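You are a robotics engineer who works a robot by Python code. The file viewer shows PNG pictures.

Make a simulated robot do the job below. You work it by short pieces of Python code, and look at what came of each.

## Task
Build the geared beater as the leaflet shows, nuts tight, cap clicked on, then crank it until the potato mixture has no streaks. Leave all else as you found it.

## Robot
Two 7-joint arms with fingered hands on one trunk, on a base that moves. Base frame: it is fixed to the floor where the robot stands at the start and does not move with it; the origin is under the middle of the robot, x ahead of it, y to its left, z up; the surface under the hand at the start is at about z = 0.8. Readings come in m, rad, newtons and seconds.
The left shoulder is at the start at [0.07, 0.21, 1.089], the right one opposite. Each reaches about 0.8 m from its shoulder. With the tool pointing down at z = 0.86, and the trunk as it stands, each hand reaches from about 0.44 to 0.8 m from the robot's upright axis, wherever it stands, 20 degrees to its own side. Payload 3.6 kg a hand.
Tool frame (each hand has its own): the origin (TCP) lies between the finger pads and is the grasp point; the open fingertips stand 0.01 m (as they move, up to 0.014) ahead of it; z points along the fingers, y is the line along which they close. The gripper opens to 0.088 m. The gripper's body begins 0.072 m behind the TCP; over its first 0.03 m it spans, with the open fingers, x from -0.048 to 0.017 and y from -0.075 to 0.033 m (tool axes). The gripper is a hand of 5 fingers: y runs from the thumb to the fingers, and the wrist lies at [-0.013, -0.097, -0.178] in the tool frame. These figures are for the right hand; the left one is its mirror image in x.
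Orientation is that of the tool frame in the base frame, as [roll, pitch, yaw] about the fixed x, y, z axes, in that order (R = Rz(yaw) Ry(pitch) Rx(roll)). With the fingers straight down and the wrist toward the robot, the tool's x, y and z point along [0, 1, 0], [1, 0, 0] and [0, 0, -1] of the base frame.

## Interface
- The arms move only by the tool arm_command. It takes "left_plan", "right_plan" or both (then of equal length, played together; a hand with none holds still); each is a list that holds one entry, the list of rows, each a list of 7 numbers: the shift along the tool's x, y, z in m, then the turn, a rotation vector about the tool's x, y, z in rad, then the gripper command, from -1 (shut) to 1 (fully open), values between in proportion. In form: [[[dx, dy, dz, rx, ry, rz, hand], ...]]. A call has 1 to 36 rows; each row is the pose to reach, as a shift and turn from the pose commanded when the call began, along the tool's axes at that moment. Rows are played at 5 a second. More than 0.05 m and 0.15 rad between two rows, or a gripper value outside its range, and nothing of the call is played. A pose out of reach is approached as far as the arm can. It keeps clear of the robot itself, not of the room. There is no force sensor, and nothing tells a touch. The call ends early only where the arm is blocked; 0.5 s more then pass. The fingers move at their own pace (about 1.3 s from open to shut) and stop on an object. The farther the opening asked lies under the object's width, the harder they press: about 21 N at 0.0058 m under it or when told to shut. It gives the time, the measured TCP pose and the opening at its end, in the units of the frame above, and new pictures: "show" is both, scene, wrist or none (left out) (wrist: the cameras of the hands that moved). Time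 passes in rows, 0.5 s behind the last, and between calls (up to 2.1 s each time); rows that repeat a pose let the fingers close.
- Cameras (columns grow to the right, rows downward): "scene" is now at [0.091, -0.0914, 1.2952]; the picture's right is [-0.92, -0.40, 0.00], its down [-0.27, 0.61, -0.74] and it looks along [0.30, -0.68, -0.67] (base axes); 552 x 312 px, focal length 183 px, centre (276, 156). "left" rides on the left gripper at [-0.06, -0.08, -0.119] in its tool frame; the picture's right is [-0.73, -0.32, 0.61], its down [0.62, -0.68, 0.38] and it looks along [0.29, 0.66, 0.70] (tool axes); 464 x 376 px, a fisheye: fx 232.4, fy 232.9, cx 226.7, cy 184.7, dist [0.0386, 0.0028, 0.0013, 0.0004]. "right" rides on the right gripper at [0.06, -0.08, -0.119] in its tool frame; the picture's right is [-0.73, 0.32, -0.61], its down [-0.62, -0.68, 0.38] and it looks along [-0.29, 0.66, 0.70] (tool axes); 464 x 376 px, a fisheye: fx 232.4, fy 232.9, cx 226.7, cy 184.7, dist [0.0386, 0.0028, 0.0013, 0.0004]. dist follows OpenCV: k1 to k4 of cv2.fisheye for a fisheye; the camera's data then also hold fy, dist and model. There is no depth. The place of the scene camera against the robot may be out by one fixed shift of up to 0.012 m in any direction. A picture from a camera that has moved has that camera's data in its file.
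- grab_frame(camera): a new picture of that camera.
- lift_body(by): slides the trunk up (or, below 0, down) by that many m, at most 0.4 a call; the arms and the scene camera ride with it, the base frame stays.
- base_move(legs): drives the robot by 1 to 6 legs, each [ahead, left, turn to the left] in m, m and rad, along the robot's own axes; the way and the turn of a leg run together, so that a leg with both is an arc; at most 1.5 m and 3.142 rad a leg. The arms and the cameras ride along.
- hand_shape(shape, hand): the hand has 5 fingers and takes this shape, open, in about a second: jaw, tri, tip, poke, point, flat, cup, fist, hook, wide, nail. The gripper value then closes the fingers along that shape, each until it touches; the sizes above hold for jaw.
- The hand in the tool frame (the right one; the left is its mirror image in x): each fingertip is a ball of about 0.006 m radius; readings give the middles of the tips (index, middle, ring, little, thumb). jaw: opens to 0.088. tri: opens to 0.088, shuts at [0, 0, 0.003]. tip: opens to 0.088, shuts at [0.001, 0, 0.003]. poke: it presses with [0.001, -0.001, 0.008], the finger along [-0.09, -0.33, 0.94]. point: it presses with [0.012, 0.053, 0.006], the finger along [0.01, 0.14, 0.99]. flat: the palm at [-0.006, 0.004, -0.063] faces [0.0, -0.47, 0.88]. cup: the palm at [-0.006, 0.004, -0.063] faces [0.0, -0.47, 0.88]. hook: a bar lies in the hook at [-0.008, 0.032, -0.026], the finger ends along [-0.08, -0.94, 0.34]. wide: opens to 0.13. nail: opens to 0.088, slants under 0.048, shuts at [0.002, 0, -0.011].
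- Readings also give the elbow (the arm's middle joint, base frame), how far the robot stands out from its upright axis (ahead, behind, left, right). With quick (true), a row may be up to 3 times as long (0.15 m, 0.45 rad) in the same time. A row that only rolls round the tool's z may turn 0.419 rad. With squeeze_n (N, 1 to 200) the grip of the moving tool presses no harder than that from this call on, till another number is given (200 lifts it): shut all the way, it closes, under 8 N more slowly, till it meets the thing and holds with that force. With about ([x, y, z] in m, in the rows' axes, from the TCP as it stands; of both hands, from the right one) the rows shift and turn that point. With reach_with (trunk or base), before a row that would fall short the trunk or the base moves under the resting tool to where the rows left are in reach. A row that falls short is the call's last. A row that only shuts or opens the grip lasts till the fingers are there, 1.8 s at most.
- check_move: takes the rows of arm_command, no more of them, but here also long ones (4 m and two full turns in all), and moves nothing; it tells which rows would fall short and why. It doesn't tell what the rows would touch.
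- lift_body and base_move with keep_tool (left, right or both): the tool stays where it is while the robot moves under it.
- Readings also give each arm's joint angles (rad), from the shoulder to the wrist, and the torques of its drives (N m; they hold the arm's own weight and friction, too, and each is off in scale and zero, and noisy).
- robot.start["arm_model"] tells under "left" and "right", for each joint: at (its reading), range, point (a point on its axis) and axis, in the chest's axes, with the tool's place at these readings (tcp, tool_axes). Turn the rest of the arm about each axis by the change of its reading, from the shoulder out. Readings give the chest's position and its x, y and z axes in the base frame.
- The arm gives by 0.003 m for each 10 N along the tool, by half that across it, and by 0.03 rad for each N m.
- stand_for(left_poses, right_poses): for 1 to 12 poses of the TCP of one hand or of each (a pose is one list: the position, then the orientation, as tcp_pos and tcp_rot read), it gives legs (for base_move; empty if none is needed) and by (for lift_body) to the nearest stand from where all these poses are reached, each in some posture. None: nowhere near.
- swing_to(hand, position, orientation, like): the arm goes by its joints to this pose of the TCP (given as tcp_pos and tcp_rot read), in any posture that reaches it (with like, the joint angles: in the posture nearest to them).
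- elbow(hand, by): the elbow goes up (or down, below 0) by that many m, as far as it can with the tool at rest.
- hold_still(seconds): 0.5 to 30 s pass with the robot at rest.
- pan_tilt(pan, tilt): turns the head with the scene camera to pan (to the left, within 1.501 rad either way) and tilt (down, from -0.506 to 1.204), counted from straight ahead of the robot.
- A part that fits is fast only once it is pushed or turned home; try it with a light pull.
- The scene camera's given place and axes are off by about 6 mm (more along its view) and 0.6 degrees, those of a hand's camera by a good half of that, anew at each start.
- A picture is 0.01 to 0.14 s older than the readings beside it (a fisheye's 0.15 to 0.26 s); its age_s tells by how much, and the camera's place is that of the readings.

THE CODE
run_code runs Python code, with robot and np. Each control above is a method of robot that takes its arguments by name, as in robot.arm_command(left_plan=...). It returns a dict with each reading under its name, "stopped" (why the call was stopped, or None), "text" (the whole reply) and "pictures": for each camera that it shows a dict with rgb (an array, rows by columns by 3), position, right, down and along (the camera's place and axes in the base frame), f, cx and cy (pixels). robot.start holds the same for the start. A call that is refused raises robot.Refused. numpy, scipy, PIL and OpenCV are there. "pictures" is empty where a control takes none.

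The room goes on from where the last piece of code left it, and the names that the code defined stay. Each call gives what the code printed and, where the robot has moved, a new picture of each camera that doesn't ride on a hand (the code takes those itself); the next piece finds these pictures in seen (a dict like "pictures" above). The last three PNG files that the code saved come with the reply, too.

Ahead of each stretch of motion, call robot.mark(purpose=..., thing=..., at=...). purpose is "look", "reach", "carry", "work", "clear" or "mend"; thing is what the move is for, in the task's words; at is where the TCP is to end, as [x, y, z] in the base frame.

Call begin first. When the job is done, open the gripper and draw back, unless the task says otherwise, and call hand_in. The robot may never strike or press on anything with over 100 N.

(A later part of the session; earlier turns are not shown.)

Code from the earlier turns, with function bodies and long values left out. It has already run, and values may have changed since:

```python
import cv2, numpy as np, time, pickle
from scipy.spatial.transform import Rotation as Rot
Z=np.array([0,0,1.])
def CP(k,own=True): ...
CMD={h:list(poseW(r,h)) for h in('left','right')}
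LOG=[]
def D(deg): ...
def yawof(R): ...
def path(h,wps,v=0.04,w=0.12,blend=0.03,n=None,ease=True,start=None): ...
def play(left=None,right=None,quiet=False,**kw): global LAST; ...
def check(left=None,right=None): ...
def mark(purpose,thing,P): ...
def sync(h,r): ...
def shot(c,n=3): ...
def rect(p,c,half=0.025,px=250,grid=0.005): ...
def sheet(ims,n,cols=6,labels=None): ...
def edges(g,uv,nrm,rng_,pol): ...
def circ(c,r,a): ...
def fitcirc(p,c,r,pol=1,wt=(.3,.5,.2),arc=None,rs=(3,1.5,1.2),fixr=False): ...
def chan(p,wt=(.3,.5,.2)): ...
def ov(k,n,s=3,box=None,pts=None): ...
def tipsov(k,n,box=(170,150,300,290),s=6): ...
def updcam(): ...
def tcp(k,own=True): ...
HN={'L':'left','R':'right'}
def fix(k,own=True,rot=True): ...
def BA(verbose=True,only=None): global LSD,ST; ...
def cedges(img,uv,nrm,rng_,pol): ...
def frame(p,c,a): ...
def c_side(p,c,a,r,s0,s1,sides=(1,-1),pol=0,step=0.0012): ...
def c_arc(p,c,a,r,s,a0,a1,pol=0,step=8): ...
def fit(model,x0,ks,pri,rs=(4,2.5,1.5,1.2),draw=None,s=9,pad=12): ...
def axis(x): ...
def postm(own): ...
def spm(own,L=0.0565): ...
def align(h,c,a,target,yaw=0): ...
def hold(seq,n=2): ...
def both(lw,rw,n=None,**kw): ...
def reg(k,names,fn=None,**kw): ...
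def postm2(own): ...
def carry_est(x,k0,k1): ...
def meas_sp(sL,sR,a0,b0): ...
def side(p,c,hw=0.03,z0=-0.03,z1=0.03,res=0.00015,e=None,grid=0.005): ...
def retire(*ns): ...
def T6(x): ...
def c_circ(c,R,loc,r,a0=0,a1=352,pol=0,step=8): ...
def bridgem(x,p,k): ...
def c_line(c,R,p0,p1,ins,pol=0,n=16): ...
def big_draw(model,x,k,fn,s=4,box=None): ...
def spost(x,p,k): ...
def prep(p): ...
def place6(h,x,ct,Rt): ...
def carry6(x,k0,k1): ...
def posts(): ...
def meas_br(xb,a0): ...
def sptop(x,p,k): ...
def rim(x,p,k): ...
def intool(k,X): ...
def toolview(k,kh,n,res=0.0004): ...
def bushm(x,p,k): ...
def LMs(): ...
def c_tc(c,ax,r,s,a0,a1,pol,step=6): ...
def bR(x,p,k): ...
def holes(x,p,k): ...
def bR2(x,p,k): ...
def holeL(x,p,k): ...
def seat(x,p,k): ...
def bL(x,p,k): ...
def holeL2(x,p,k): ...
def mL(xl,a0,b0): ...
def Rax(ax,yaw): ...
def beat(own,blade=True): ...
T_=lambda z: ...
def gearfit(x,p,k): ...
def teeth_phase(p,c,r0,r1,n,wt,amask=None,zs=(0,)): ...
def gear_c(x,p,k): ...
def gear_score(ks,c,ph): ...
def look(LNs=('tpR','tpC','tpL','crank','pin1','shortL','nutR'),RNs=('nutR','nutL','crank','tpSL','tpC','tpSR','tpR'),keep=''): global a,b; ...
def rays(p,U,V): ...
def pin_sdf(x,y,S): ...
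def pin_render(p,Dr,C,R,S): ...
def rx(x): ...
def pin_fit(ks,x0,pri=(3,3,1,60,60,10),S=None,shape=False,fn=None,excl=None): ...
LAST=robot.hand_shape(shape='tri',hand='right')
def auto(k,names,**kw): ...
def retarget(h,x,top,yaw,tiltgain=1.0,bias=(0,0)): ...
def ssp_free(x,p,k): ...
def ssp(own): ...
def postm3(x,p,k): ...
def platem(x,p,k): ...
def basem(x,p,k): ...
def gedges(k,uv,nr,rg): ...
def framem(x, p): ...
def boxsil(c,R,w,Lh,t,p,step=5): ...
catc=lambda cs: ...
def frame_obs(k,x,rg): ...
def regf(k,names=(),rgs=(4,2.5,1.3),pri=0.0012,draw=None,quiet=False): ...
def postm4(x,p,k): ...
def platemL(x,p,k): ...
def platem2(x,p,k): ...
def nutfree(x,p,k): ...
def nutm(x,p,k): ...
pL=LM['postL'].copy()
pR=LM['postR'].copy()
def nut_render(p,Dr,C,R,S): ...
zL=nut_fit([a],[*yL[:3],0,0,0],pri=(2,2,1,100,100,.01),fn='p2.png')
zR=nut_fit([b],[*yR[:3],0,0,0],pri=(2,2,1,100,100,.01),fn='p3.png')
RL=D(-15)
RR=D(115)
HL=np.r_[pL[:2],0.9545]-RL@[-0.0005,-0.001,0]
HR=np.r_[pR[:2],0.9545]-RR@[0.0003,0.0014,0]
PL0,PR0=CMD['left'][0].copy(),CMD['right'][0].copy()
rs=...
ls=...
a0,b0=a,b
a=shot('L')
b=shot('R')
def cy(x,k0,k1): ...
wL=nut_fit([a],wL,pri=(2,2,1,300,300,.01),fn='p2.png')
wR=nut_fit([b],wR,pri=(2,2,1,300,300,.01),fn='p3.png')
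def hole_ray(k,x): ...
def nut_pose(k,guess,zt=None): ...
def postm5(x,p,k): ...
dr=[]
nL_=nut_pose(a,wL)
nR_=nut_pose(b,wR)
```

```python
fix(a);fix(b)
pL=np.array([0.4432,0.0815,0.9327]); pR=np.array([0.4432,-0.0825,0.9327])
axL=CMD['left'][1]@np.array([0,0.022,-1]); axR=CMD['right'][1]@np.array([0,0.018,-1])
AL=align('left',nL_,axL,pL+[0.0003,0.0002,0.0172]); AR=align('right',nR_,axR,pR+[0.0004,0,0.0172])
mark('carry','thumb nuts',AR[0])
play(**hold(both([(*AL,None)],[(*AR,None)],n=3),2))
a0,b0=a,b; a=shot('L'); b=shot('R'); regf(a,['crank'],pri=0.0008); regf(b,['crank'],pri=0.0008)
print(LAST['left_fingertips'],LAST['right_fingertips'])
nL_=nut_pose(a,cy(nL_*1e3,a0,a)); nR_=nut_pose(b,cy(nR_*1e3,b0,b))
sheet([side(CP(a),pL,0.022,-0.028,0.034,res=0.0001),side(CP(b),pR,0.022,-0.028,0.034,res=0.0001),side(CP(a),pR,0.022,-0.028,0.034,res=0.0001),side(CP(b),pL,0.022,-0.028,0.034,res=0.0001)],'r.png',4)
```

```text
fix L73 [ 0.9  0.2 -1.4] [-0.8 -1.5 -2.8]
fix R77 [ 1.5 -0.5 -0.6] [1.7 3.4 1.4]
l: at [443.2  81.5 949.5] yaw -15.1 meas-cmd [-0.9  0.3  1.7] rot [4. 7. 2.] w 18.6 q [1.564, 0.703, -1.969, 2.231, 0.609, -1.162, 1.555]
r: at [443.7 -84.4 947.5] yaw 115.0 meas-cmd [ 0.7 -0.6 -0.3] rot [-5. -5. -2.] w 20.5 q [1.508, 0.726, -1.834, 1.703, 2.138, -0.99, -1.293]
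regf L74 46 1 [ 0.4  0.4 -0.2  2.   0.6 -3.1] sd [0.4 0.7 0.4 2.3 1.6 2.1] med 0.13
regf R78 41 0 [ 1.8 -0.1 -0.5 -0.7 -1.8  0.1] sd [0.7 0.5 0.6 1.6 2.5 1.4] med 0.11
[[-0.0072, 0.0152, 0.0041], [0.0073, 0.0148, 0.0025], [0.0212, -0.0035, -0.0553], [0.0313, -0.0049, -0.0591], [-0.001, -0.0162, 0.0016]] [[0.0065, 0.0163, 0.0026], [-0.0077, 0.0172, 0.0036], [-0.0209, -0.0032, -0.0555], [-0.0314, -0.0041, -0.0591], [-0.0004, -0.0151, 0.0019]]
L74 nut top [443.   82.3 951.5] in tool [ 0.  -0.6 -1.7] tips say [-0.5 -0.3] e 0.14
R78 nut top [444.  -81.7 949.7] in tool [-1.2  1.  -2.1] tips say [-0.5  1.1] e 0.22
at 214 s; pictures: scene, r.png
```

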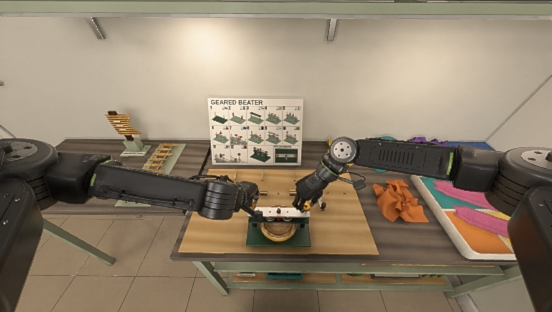

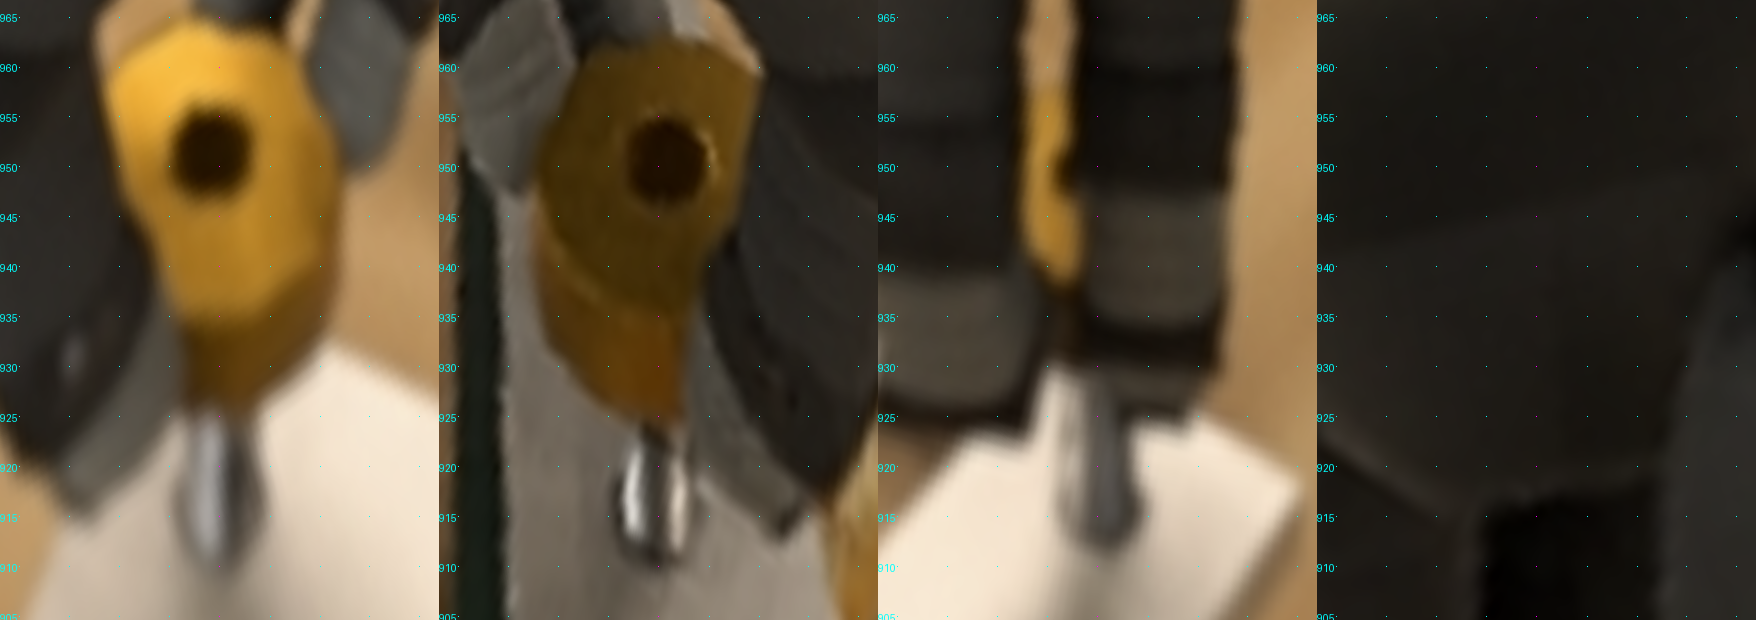

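```python
fix(a);fix(b)
PL0,PR0=CMD['left'][0].copy(),CMD['right'][0].copy()
dL=np.r_[(pL-nL_)[:2]*0.7,0]; dR=np.r_[(pR-nR_)[:2]*0.7,0]
fr=[0.12,0.35,0.6,0.82,1.0]; zL_=0.9442-nL_[2]; zR_=0.9442-nR_[2]
mark('carry','thumb nuts',PR0+dR+[0,0,zR_])
play(left=hold([(PL0+dL+[0,0,zL_*f],CMD['left'][1],0.0) for f in fr],2),right=hold([(PR0+dR+[0,0,zR_*f],CMD['right'][1],0.0) for f in fr],2))
a0,b0=a,b; a=shot('L'); b=shot('R'); regf(a,['crank'],pri=0.0008); regf(b,['crank'],pri=0.0008)
print(LAST['left_fingertips'],LAST['right_fingertips'])
nL_=nut_pose(a,cy(nL_*1e3,a0,a)); nR_=nut_pose(b,cy(nR_*1e3,b0,b))
sheet([side(CP(a),pL,0.022,-0.028,0.034,res=0.0001),side(CP(b),pR,0.022,-0.028,0.034,res=0.0001),side(CP(a),pR,0.022,-0.028,0.034,res=0.0001)],'r.png',4)
```

```text
fix L74 [-0.5  1.   1.9] [4.5 7.1 0.7]
fix R78 [ 0.3  0.7 -0.3] [-5.9 -5.2 -0.2]
l: at [442.1  79.9 942.3] yaw -15.1 meas-cmd [-1.6 -1.6 -0.2] rot [-1. -0.  1.] w 18.5 q [1.543, 0.696, -1.974, 2.22, 0.585, -1.161, 1.562]
r: at [441.6 -85.2 942.5] yaw 115.0 meas-cmd [-1.1 -1.5  0.4] rot [ 1.  1. -2.] w 20.6 q [1.496, 0.728, -1.834, 1.7, 2.131, -0.984, -1.299]
regf L75 56 1 [ 0.6  0.4  1.7  0.8  0.1 -2. ] sd [0.4 0.5 0.4 1.7 1.5 1.8] med 0.15
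regf R79 46 0 [ 0.2  0.4  0.2  0.1 -1.   1.8] sd [0.5 0.5 0.5 1.4 1.7 2. ] med 0.12
[[-0.007, 0.0144, 0.0028], [0.0073, 0.0148, 0.0025], [0.0212, -0.0035, -0.0553], [0.0313, -0.0049, -0.0591], [0.0002, -0.0171, 0.0019]] [[0.0065, 0.0163, 0.0026], [-0.0077, 0.0172, 0.0036], [-0.0209, -0.0032, -0.0555], [-0.0314, -0.0041, -0.0591], [-0.0004, -0.0151, 0.0019]]
L75 nut top [442.7  81.5 944.2] in tool [ 0.  -0.8 -2.1] tips say [ 0.2 -0.9] e 0.16
R79 nut top [443.1 -82.7 944.1] in tool [-1.3  1.  -2.1] tips say [-0.5  1.1] e 0.10
at 216 s; pictures: scene, r.png
```

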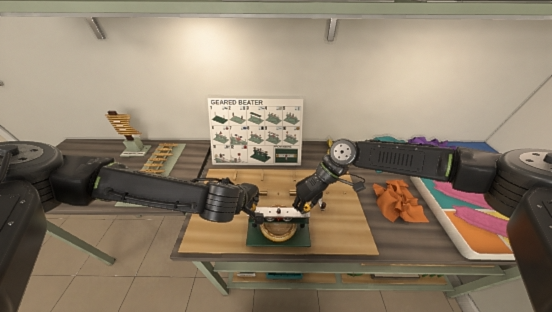

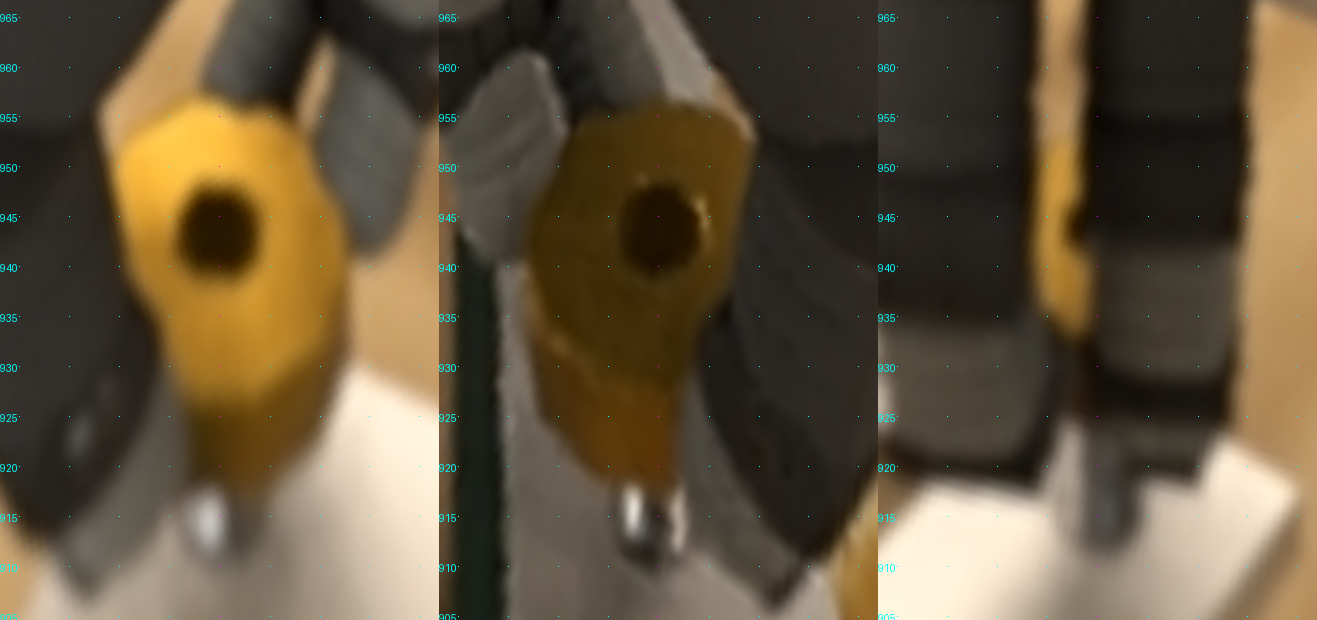

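```python
fix(a);fix(b)
PL0,PR0=CMD['left'][0].copy(),CMD['right'][0].copy()
dL=np.array([0.0003,0,0]); dR=np.zeros(3)
zs=[-0.0015,-0.003,-0.0045]
mark('carry','thumb nuts',PR0+[0,0,zs[-1]])
play(left=hold([(PL0+dL+[0,0,z],CMD['left'][1],0.0) for z in zs],1),right=hold([(PR0+dR+[0,0,z],CMD['right'][1],0.0) for z in zs],1))
a0,b0=a,b; a=shot('L'); b=shot('R'); regf(a,['crank'],pri=0.0008); regf(b,['crank'],pri=0.0008)
print(LAST['left_fingertips'],LAST['right_fingertips'])
nL_=nut_pose(a,cy(nL_*1e3,a0,a)); nR_=nut_pose(b,cy(nR_*1e3,b0,b))
sheet([side(CP(a),pL,0.022,-0.028,0.034,res=0.0001),side(CP(b),pR,0.022,-0.028,0.034,res=0.0001),side(CP(a),pR,0.022,-0.028,0.034,res=0.0001)],'r.png',4)
```

```text
fix L75 [-0.2 -0.3 -0.4] [-0.3 -0.3 -0.7]
fix R79 [-0.4 -0.4 -0.1] [ 1.2  0.1 -0.4]
l: at [443.5  80.9 939.4] yaw -15.1 meas-cmd [-0.4 -0.3  1.8] rot [-0. -0.  2.] w 18.5 q [1.532, 0.693, -1.976, 2.211, 0.574, -1.155, 1.564]
r: at [441.7 -85.3 938.1] yaw 115.0 meas-cmd [-0.7 -1.2  0.6] rot [-0.  1. -2.] w 19.2 q [1.485, 0.726, -1.836, 1.696, 2.126, -0.979, -1.304]
regf L76 51 1 [ 1.2 -0.  -0.4  0.6  0.  -3.9] sd [0.4 0.4 0.4 1.5 1.5 2. ] med 0.14
regf R80 53 0 [ 0.9  1.6 -0.5  0.2 -1.8  1.9] sd [0.6 0.5 0.5 1.5 2.2 2. ] med 0.15
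[[-0.008, 0.0138, 0.0027], [0.0073, 0.0148, 0.0041], [0.0212, -0.0035, -0.0553], [0.0313, -0.0049, -0.0591], [0.0002, -0.0171, 0.0019]] [[0.0065, 0.0163, 0.0026], [-0.0077, 0.0172, 0.0036], [-0.0209, -0.0032, -0.0555], [-0.0314, -0.0041, -0.0591], [0.0007, -0.0146, 0.0025]]
L76 nut top [443.7  81.4 939.9] in tool [ 0.2 -0.9 -2.2] tips say [-0.1 -1. ] e 0.19
R80 nut top [442.8 -82.8 939.2] in tool [-1.1  1.  -1.9] tips say [0.  1.4] e 0.12
at 217 s; pictures: scene, r.png
```

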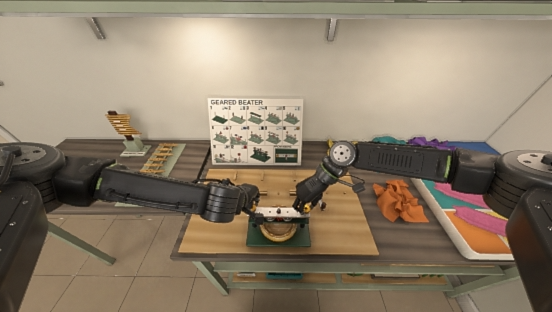

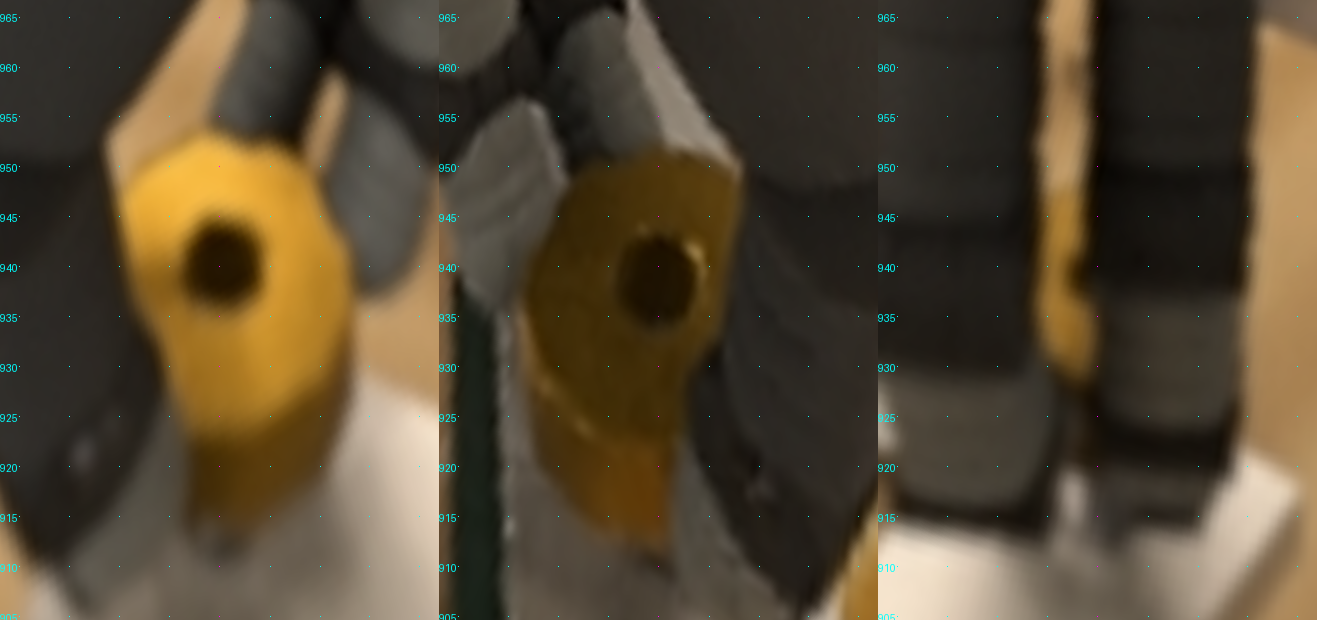

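```python
fix(a);fix(b)
PL0,PR0=CMD['left'][0].copy(),CMD['right'][0].copy()
dL=np.array([-0.0002,0,0]); dR=np.array([0.0002,0.0002,0])
zs=[-0.0015,-0.003,-0.0045]
mark('carry','thumb nuts',PR0+[0,0,zs[-1]])
play(left=hold([(PL0+dL+[0,0,z],CMD['left'][1],0.0) for z in zs],1),right=hold([(PR0+dR+[0,0,z],CMD['right'][1],0.0) for z in zs],1))
a0,b0=a,b; a=shot('L'); b=shot('R'); regf(a,['crank'],pri=0.0008); regf(b,['crank'],pri=0.0008)
print(LAST['left_fingertips'],LAST['right_fingertips']); print(LAST['left_joint torques'],LAST['right_joint torques'],LOG[-2]['r']['left_joint torques'],LOG[-2]['r']['right_joint torques'])
nL_=nut_pose(a,cy(nL_*1e3,a0,a)); nR_=nut_pose(b,cy(nR_*1e3,b0,b))
sheet([side(CP(a),pL,0.022,-0.028,0.034,res=0.0001),side(CP(b),pR,0.022,-0.028,0.034,res=0.0001),side(CP(a),pR,0.022,-0.028,0.034,res=0.0001)],'r.png',4)
```

```text
fix L76 [ 0.8 -0.3  0.2] [ 0.9  0.  -0.5]
fix R80 [-0.2 -0.1 -0.2] [-0.2 -1.9  0.1]
l: at [443.4  80.9 934.3] yaw -15.1 meas-cmd [-1. -0.  1.] rot [-1. -0.  2.] w 18.8 q [1.522, 0.691, -1.977, 2.204, 0.562, -1.152, 1.566]
r: at [442.8 -83.9 934.3] yaw 115.0 meas-cmd [0.3 0.  1.5] rot [-0.  3. -2.] w 20.2 q [1.477, 0.723, -1.838, 1.691, 2.121, -0.972, -1.306]
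regf L77 46 0 [-0.   0.7  0.3  0.7 -0.5 -0.8] sd [0.3 0.5 0.4 1.7 1.6 1.5] med 0.12
regf R81 48 0 [-0.   0.9  0.7  0.4 -1.9  1.8] sd [0.5 0.5 0.5 1.5 2.1 1.9] med 0.14
[[-0.008, 0.0138, 0.0027], [0.0082, 0.015, 0.0023], [0.0212, -0.0035, -0.0553], [0.0313, -0.0049, -0.0591], [0.0005, -0.017, 0.0013]] [[0.007, 0.0155, 0.0036], [-0.007, 0.016, 0.0026], [-0.0209, -0.0032, -0.0555], [-0.0314, -0.0041, -0.0591], [-0.0007, -0.0158, 0.0024]]
[11.37, 0.69, 5.32, 0.37, -0.74, 0.0, 0.05] [10.32, -1.54, 6.06, 2.22, 1.1, -0.08, 0.22] [11.51, 1.05, 5.03, 1.37, -0.47, 0.02, 0.06] [11.35, 0.41, 6.11, 1.04, 0.58, -0.05, 0.16]
L77 nut top [443.3  81.6 936.3] in tool [ 0.4 -1.2 -1.5] tips say [ 0.3 -0.8] e 0.31
R81 nut top [443.  -82.6 936.3] in tool [-1.4  0.2 -2.4] tips say [-0.4  0.3] e 0.19
at 218 s; pictures: scene, r.png
```

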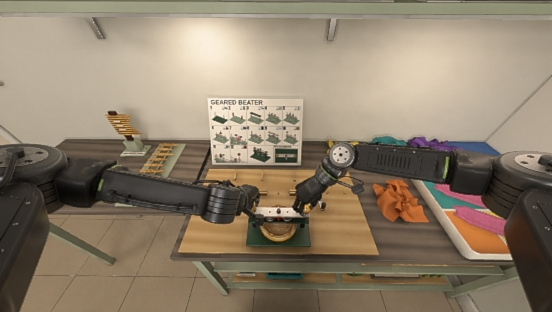

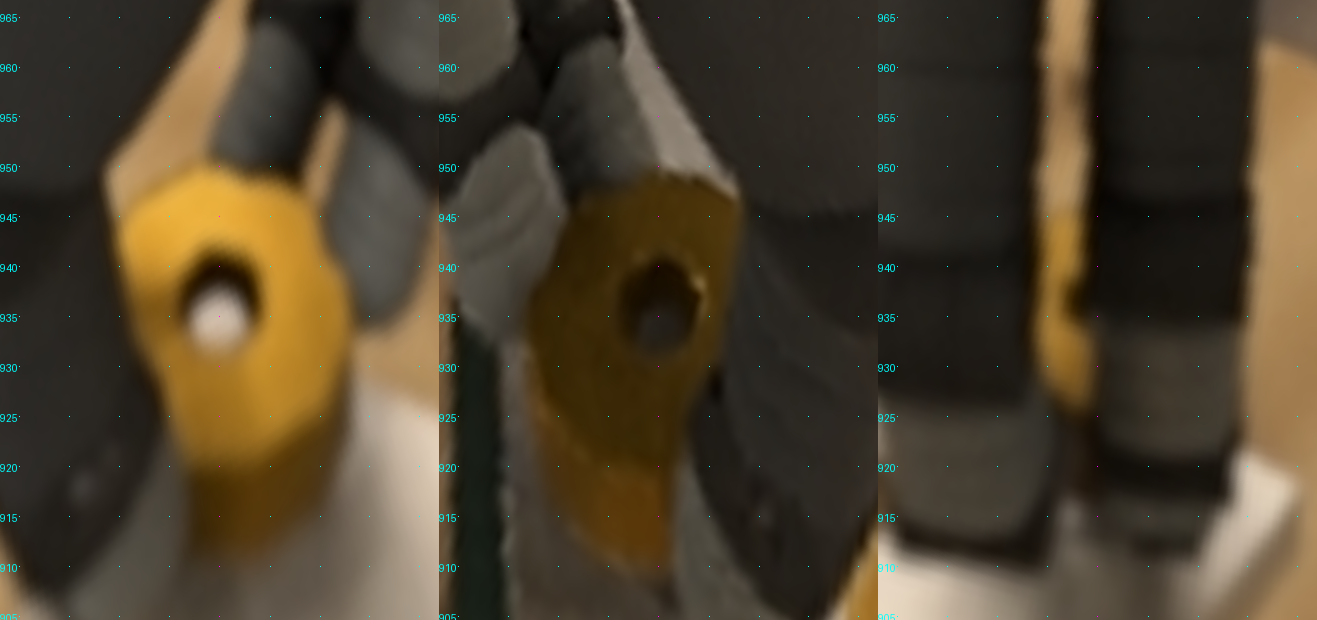

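```python
def twist(h,c,deg,dz,n,w=0.0,start=None,ease=True):
    P,R=start or CMD[h]; v=np.ones(n)
    if ease and n>=5: v[0]=0.6; v[-1]=0.5
    f=np.cumsum(v)/v.sum(); out=[]
    for t in f:
        Q=Rot.from_euler('z',deg*t,degrees=True).as_matrix(); out.append((np.array(c)+Q@(P-c)+[0,0,dz*t],Q@R,w))
    return out
# keep the present light preload: CMD xy from the pictures, z as commanded
zl,zr=CMD['left'][0][2],CMD['right'][0][2]
fix(a);fix(b)
ls=twist('left',nL_,-130,-0.0018,17); rs=twist('right',nR_,-120,-0.0014,17)
check(left=ls,right=rs)
mark('work','thumb nuts',rs[-1][0])
play(left=hold(ls,1),right=hold(rs,1))
a0,b0=a,b; a=shot('L'); b=shot('R'); regf(a,['crank'],pri=0.0008); regf(b,['crank'],pri=0.0008)
print(LAST['left_fingertips'],LAST['right_fingertips']); print(LAST['left_joint torques'],LAST['right_joint torques'])
nL_=nut_pose(a,cy(nL_*1e3,a0,a)); nR_=nut_pose(b,cy(nR_*1e3,b0,b))
sheet([side(CP(a),pL,0.022,-0.028,0.034,res=0.0001),side(CP(b),pR,0.022,-0.028,0.034,res=0.0001),side(CP(a),pR,0.022,-0.028,0.034,res=0.0001),side(CP(b),pL,0.022,-0.028,0.034,res=0.0001)],'r.png',4)
sheet([ov(a,None,2,pts={}),ov(b,None,2,pts={})],'ab.png',2)
```

```text
fix L77 [-0.  -0.1  1.6] [-1.5 -0.8  1.4]
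fix R81 [-0.5  0.6  1.2] [-0.8  1.9 -0.7]
every row is in reach
left fingertips at the last pose, as now bent (base frame): [[0.302, -0.426, 0.929], [0.305, -0.442, 0.929], [0.328, -0.449, 0.987], [0.331, -0.458, 0.991], [0.334, -0.426, 0.929]]
right fingertips at the last pose, as now bent (base frame): [[0.28, -0.584, 0.929], [0.275, -0.597, 0.929], [0.251, -0.601, 0.987], [0.247, -0.61, 0.991], [0.249, -0.577, 0.93]]
l: at [442.   81.5 932.2] yaw -144.9 meas-cmd [-0.1  0.2 -0.8] rot [-9. -5.  4.] w 18.7 q [1.508, 0.501, -1.869, 1.464, 2.241, -1.295, -1.782]
r: at [442.5 -79.9 930.8] yaw -5.1 meas-cmd [-0.5  1.4 -1.8] rot [ 7.  2. -2.] w 21.4 q [1.534, 0.623, -1.981, 2.213, 0.623, -1.412, 1.906]
regf L78 68 1 [-0.2  0.3  0.6  1.9  4.1 -0.6] sd [0.6 0.5 0.6 2.1 2.5 1.4] med 0.12
regf R82 22 0 [ 0.8 -0.1  0.8 -0.  -0.9  0. ] sd [0.5 0.4 0.6 1.4 2.1 1.4] med 0.16
[[-0.0071, 0.0133, 0.0031], [0.0058, 0.0141, 0.0025], [0.0212, -0.0035, -0.0553], [0.0313, -0.0049, -0.0591], [0.0002, -0.0181, 0.0028]] [[0.007, 0.0155, 0.0036], [-0.0067, 0.0171, 0.003], [-0.0209, -0.0032, -0.0555], [-0.0314, -0.0041, -0.0591], [0.0014, -0.0156, 0.0018]]
[12.03, -1.15, 4.59, 1.28, 0.65, 0.24, -0.05] [10.18, 0.53, 5.04, -0.02, -0.45, -0.58, 0.05]
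L78 nut top [443.7  81.6 934.7] in tool [ 1.  -2.  -2.6] tips say [-0.2 -2. ] e 0.20
R82 nut top [442.5 -82.  935.7] in tool [-0.7  0.4 -2.4] tips say [0.8 0.6] e 0.35
at 223 s; pictures: scene, r.png, ab.png
```

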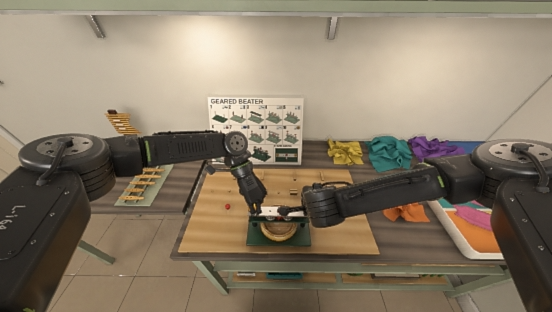

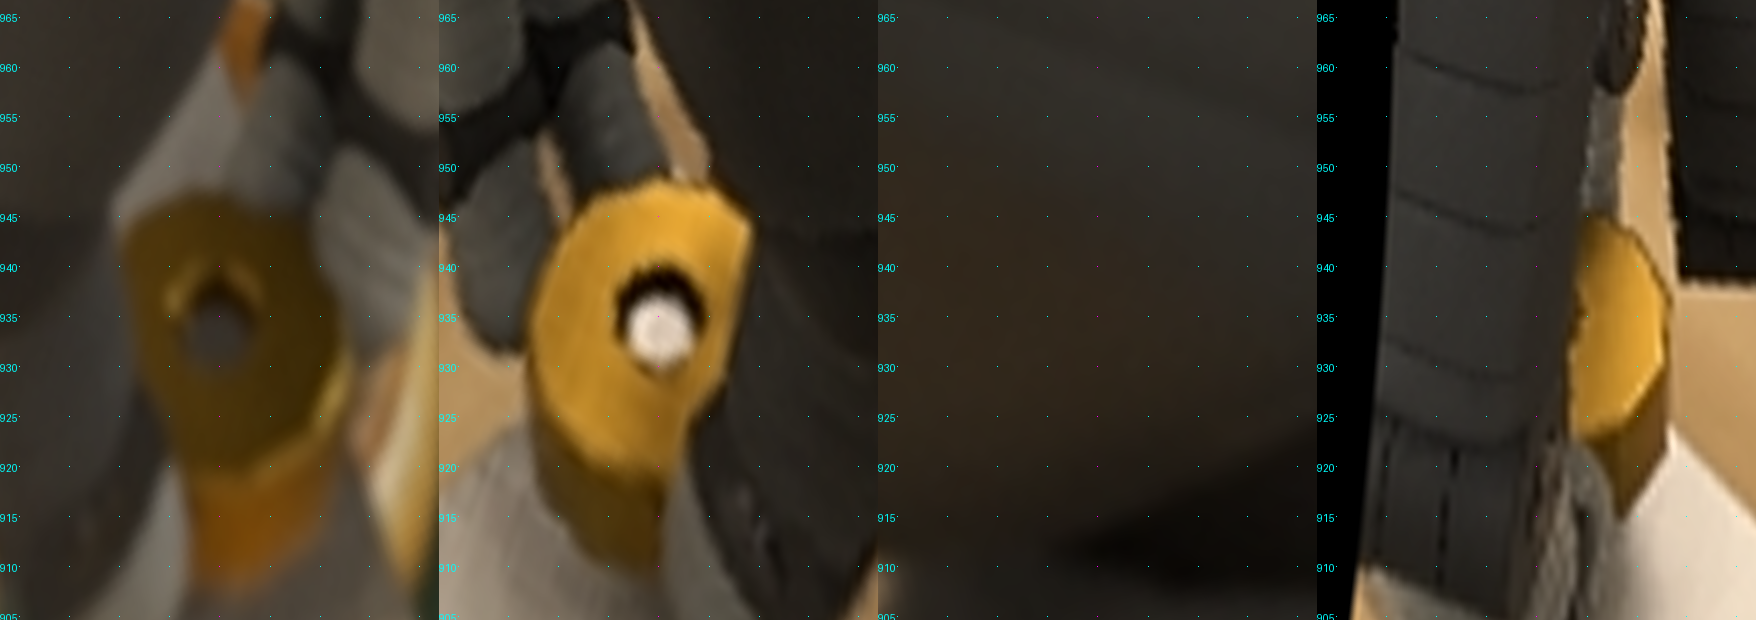

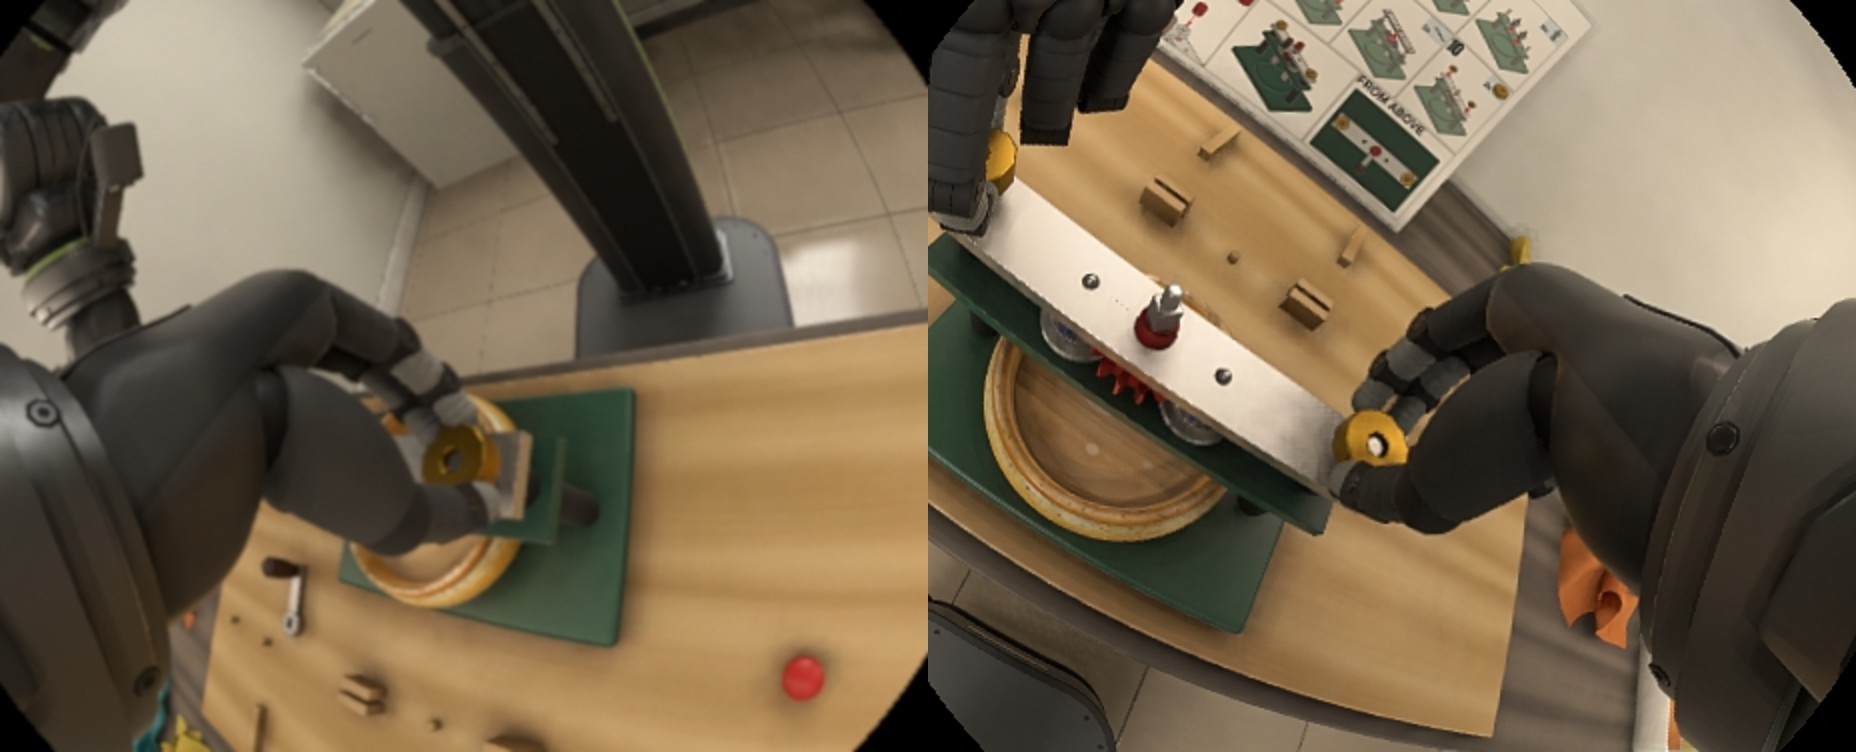

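```python
def rollrows(P,y0,y1,n,w,z0=0,z1=0):
    v=np.ones(n); v[0]=0.6; v[-1]=0.5; f=np.cumsum(v)/v.sum()
    return [(np.array(P)+[0,0,z0+(z1-z0)*t],D(y0+(y1-y0)*t),w) for t in f]
ZN=0.9325
CL=np.r_[pL[:2],ZN]; CR=np.r_[pR[:2],ZN]
yl,yr=yawof(CMD['left'][1]),yawof(CMD['right'][1]); print(yl,yr,CMD['left'][0],CMD['right'][0])
ls=[(CMD['left'][0],CMD['left'][1],0.04),(CL,D(yl),0.044)]+rollrows(CL,yl,-10,9,0.044)
rs=[(CMD['right'][0],CMD['right'][1],0.04),(CR,D(yr),0.044)]+rollrows(CR,yr,138,9,0.044)
check(left=ls,right=rs)
mark('work','thumb nuts',CR)
play(left=hold(ls,1),right=hold(rs,1))
a=shot('L'); b=shot('R'); regf(a,['crank'],pri=0.0008); regf(b,['crank'],pri=0.0008)
def nutm2(x,p,k):
    c=x[:3]*1e-3
    return c_arc(p,c,Z,0.0130,0,100,260,0)+c_arc(p,c,Z,0.00445,0,80,280,1)+c_arc(p,c,Z,0.0130,-0.0087,*((0,80) if k[0]=='L' else (-80,0)),0)
dr=[]
for k,p_ in((a,pL),(b,pR)):
    x=fit(nutm2,[*(p_[:2]*1e3),935],[k],[.15,.15,3],draw=dr); print(k,intool(k,x*1e-3),np.round(tcp(k)[0]*1e3,1))
sheet([side(CP(a),pL,0.022,-0.028,0.034,res=0.0001),side(CP(b),pR,0.022,-0.028,0.034,res=0.0001)]+dr,'r.png',4)
sheet([ov(a,None,2,pts={}),ov(b,None,2,pts={})],'ab.png',2)
```

```text
-145.10974869991153 -4.981450208008795 [0.4421 0.0812 0.933 ] [ 0.443  -0.0812  0.9326]
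every row is in reach
left fingertips at the last pose, as now bent (base frame): [[0.326, -0.443, 0.928], [0.334, -0.432, 0.928], [0.325, -0.41, 0.986], [0.33, -0.4, 0.99], [0.303, -0.421, 0.928]]
right fingertips at the last pose, as now bent (base frame): [[0.25, -0.575, 0.929], [0.262, -0.567, 0.929], [0.284, -0.579, 0.987], [0.293, -0.574, 0.991], [0.27, -0.599, 0.93]]
l: at [440.1  80.7 930.3] yaw -10.1 meas-cmd [-3.1 -0.8 -2.2] rot [-5. -3. -2.] w 43.3 q [1.419, 0.698, -1.857, 2.211, 0.567, -1.271, 1.567]
r: at [442.5 -83.9 931.2] yaw 138.1 meas-cmd [-0.7 -1.4 -1.3] rot [0. 5. 2.] w 42.9 q [1.524, 0.581, -1.89, 1.532, 2.234, -1.216, -1.684]
regf L79 36 1 [ 0.6  0.8 -0.   1.9  0.4 -0.7] sd [0.4 0.8 0.4 2.9 1.6 1.5] med 0.15
regf R83 43 0 [ 0.1 -0.5  3.  -0.  -0.1  0.8] sd [0.4 0.5 0.6 1.5 1.4 1.5] med 0.13
  x [443.28  81.25 935.62] sd [0.14 0.1  0.2 ] med 0.32 n 42/55
L79 [ 0.5  1.4 -4.6] [441.8  81.1 931. ]
  x [443.18 -82.52 937.59] sd [0.1  0.15 0.21] med 0.48 n 30/42
R83 [-1.6  0.9 -3.3] [442.7 -84.3 934.3]
at 227 s; pictures: scene, r.png, ab.png
```

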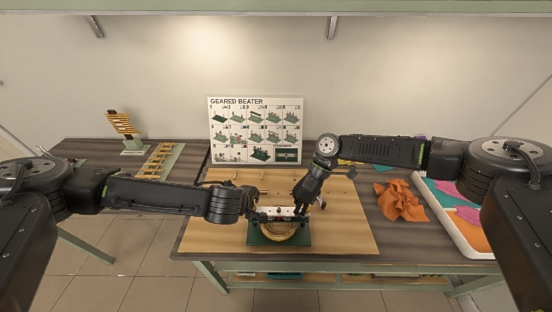

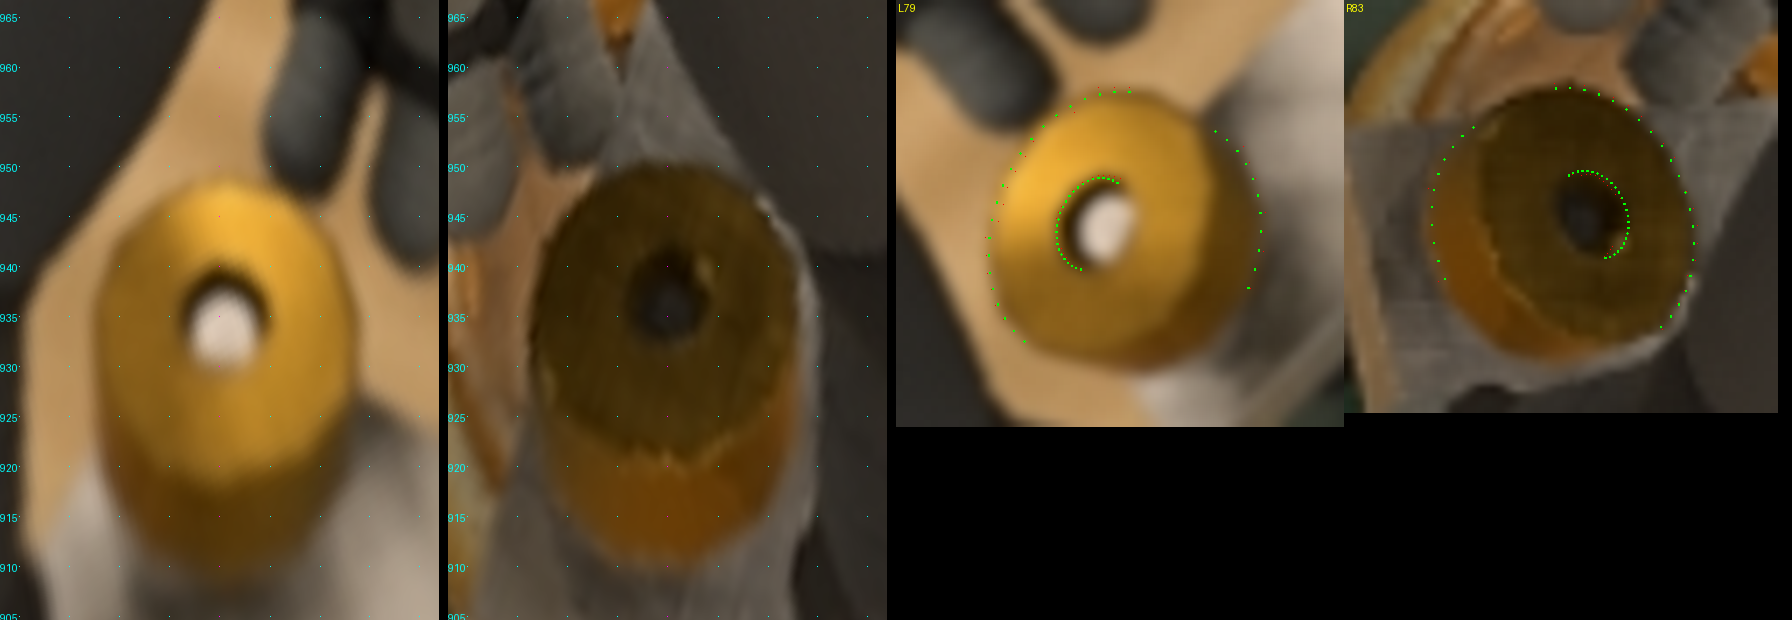

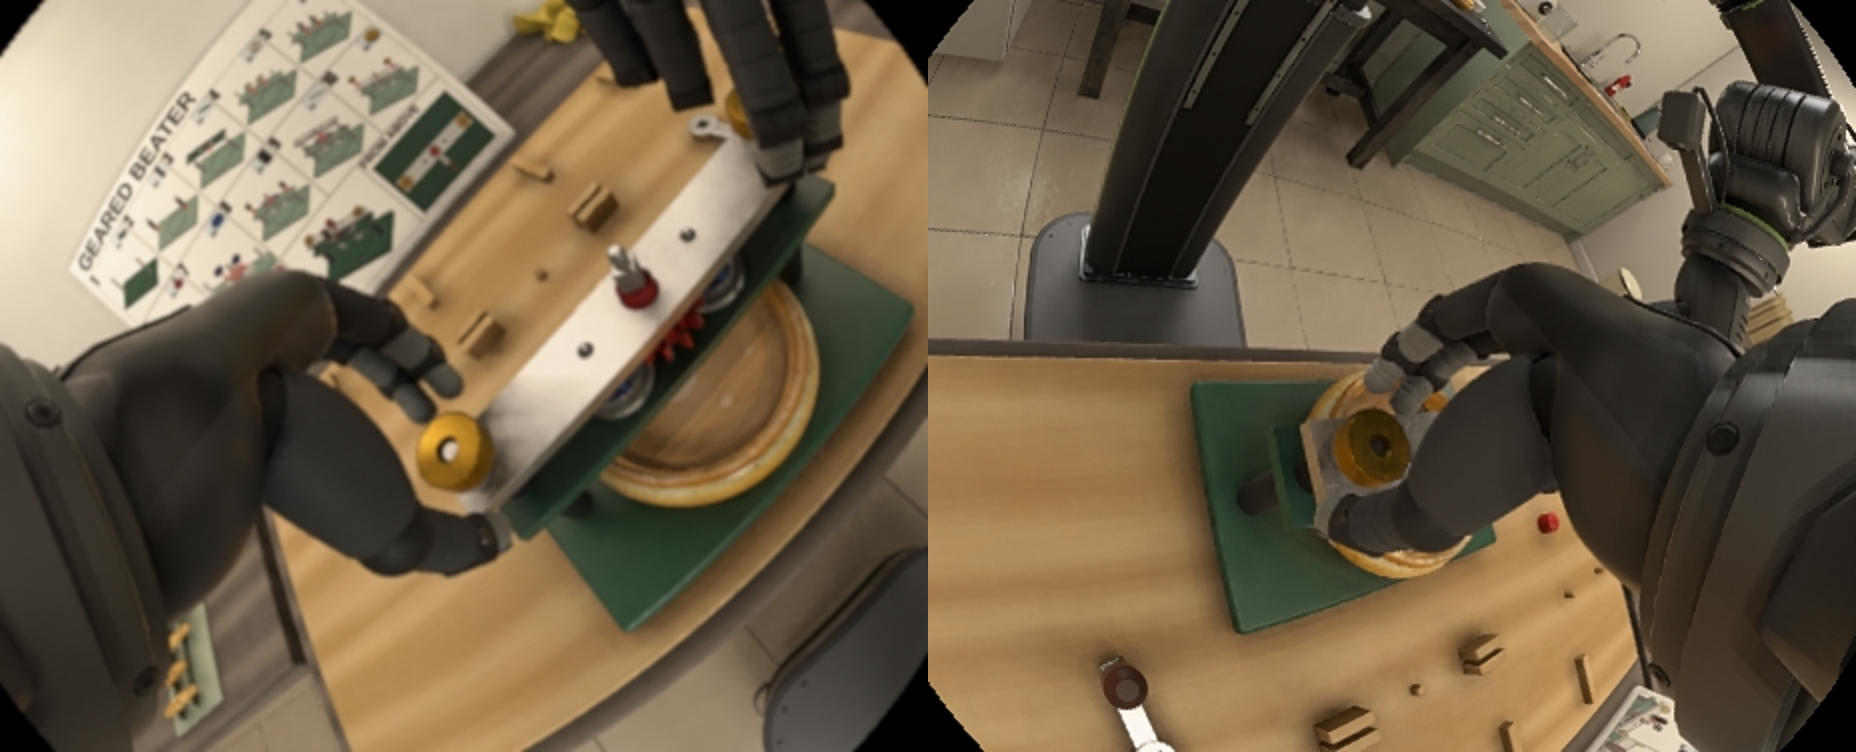

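```python
CL=CL+D(-10)@np.array([0.0004,0.0009,-0.0013]); CR=CR+D(138)@np.array([-0.001,0.0004,-0.0006])
# shifts that keep the TCP on the post over the stroke (the arm's error changes with its posture)
def stroke(h,C,y0,y1,n,dz,dxy=(0,0)):
    s=[(C,D(y0),0.03),(C,D(y0),0.0)]; v=np.ones(n); v[0]=0.6; v[-1]=0.5; f=np.cumsum(v)/v.sum()
    return s+[(C+t*np.r_[dxy,dz],D(y0+(y1-y0)*t),0.0) for t in f]
ls=stroke('left',CL,-10,-145,18,-0.0018,(-0.001,-0.0003)); rs=stroke('right',CR,138,3,18,-0.0012,(-0.0002,-0.0005))
check(left=ls,right=rs)
mark('work','thumb nuts',rs[-1][0])
play(left=hold(ls,2),right=hold(rs,2),squeeze_n=15)
a=shot('L'); b=shot('R'); regf(a,['crank'],pri=0.0008); regf(b,['crank'],pri=0.0008)
print(LAST['left_fingertips'],LAST['right_fingertips']); print(LAST['left_joint torques'],LAST['right_joint torques'])
dr=[]
for k,p_ in((a,pL),(b,pR)):
    x=fit(nutm2,[*(p_[:2]*1e3),934],[k],[.15,.15,3],draw=dr); print(k,intool(k,x*1e-3),np.round(tcp(k)[0]*1e3,1))
sheet([side(CP(a),pL,0.022,-0.028,0.034,res=0.0001),side(CP(b),pR,0.022,-0.028,0.034,res=0.0001)]+dr,'r.png',4)
```

```text
every row is in reach
left fingertips at the last pose, as now bent (base frame): [[0.29, -0.431, 0.927], [0.294, -0.444, 0.927], [0.33, -0.449, 0.978], [0.333, -0.457, 0.983], [0.346, -0.423, 0.928]]
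right fingertips at the last pose, as now bent (base frame): [[0.293, -0.586, 0.928], [0.289, -0.6, 0.928], [0.252, -0.603, 0.977], [0.248, -0.612, 0.983], [0.237, -0.577, 0.928]]
l: at [443.3  81.5 930.5] yaw -145.1 meas-cmd [ 0.2  0.1 -1.5] rot [-11.   2.  -1.] w 18.6 q [1.515, 0.494, -1.888, 1.464, 2.238, -1.285, -1.784]
r: at [443.3 -81.4 932.1] yaw 3.0 meas-cmd [-0.   0.6  0.2] rot [8. 2. 1.] w 17.5 q [1.494, 0.688, -1.948, 2.218, 0.583, -1.314, 1.74]
regf L80 68 1 [ 0.5 -1.2  0.7  0.9  1.1  0.7] sd [0.5 0.4 0.5 1.8 1.9 1.4] med 0.13
regf R84 34 0 [ 0.1 -0.4  0.8 -0.1 -0.2  0.1] sd [0.3 0.4 0.3 1.4 1.5 1.3] med 0.09
[[-0.007, 0.0134, 0.0017], [0.0084, 0.0137, 0.0031], [0.0209, -0.0038, -0.0555], [0.0306, -0.0054, -0.0591], [-0.0008, -0.0175, 0.003]] [[0.0069, 0.0132, 0.0028], [-0.0077, 0.0151, 0.0031], [-0.021, -0.0036, -0.055], [-0.0314, -0.0051, -0.0587], [-0.0001, -0.0156, 0.0018]]
[13.41, -1.9, 5.43, 1.65, 1.13, 0.14, 0.01] [9.9, -0.06, 4.82, 1.12, -0.11, -0.12, 0.03]
  x [443.31  81.44 934.24] sd [0.1  0.14 0.21] med 0.34 n 33/49
L80 [ 0.7 -1.1 -3.1] [442.   81.4 931.1]
  x [443.21 -82.46 935.03] sd [0.13 0.1  0.21] med 0.21 n 43/48
R84 [-0.4 -0.4 -3. ] [443.6 -82.  932. ]
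at 233 s; pictures: scene, r.png
```

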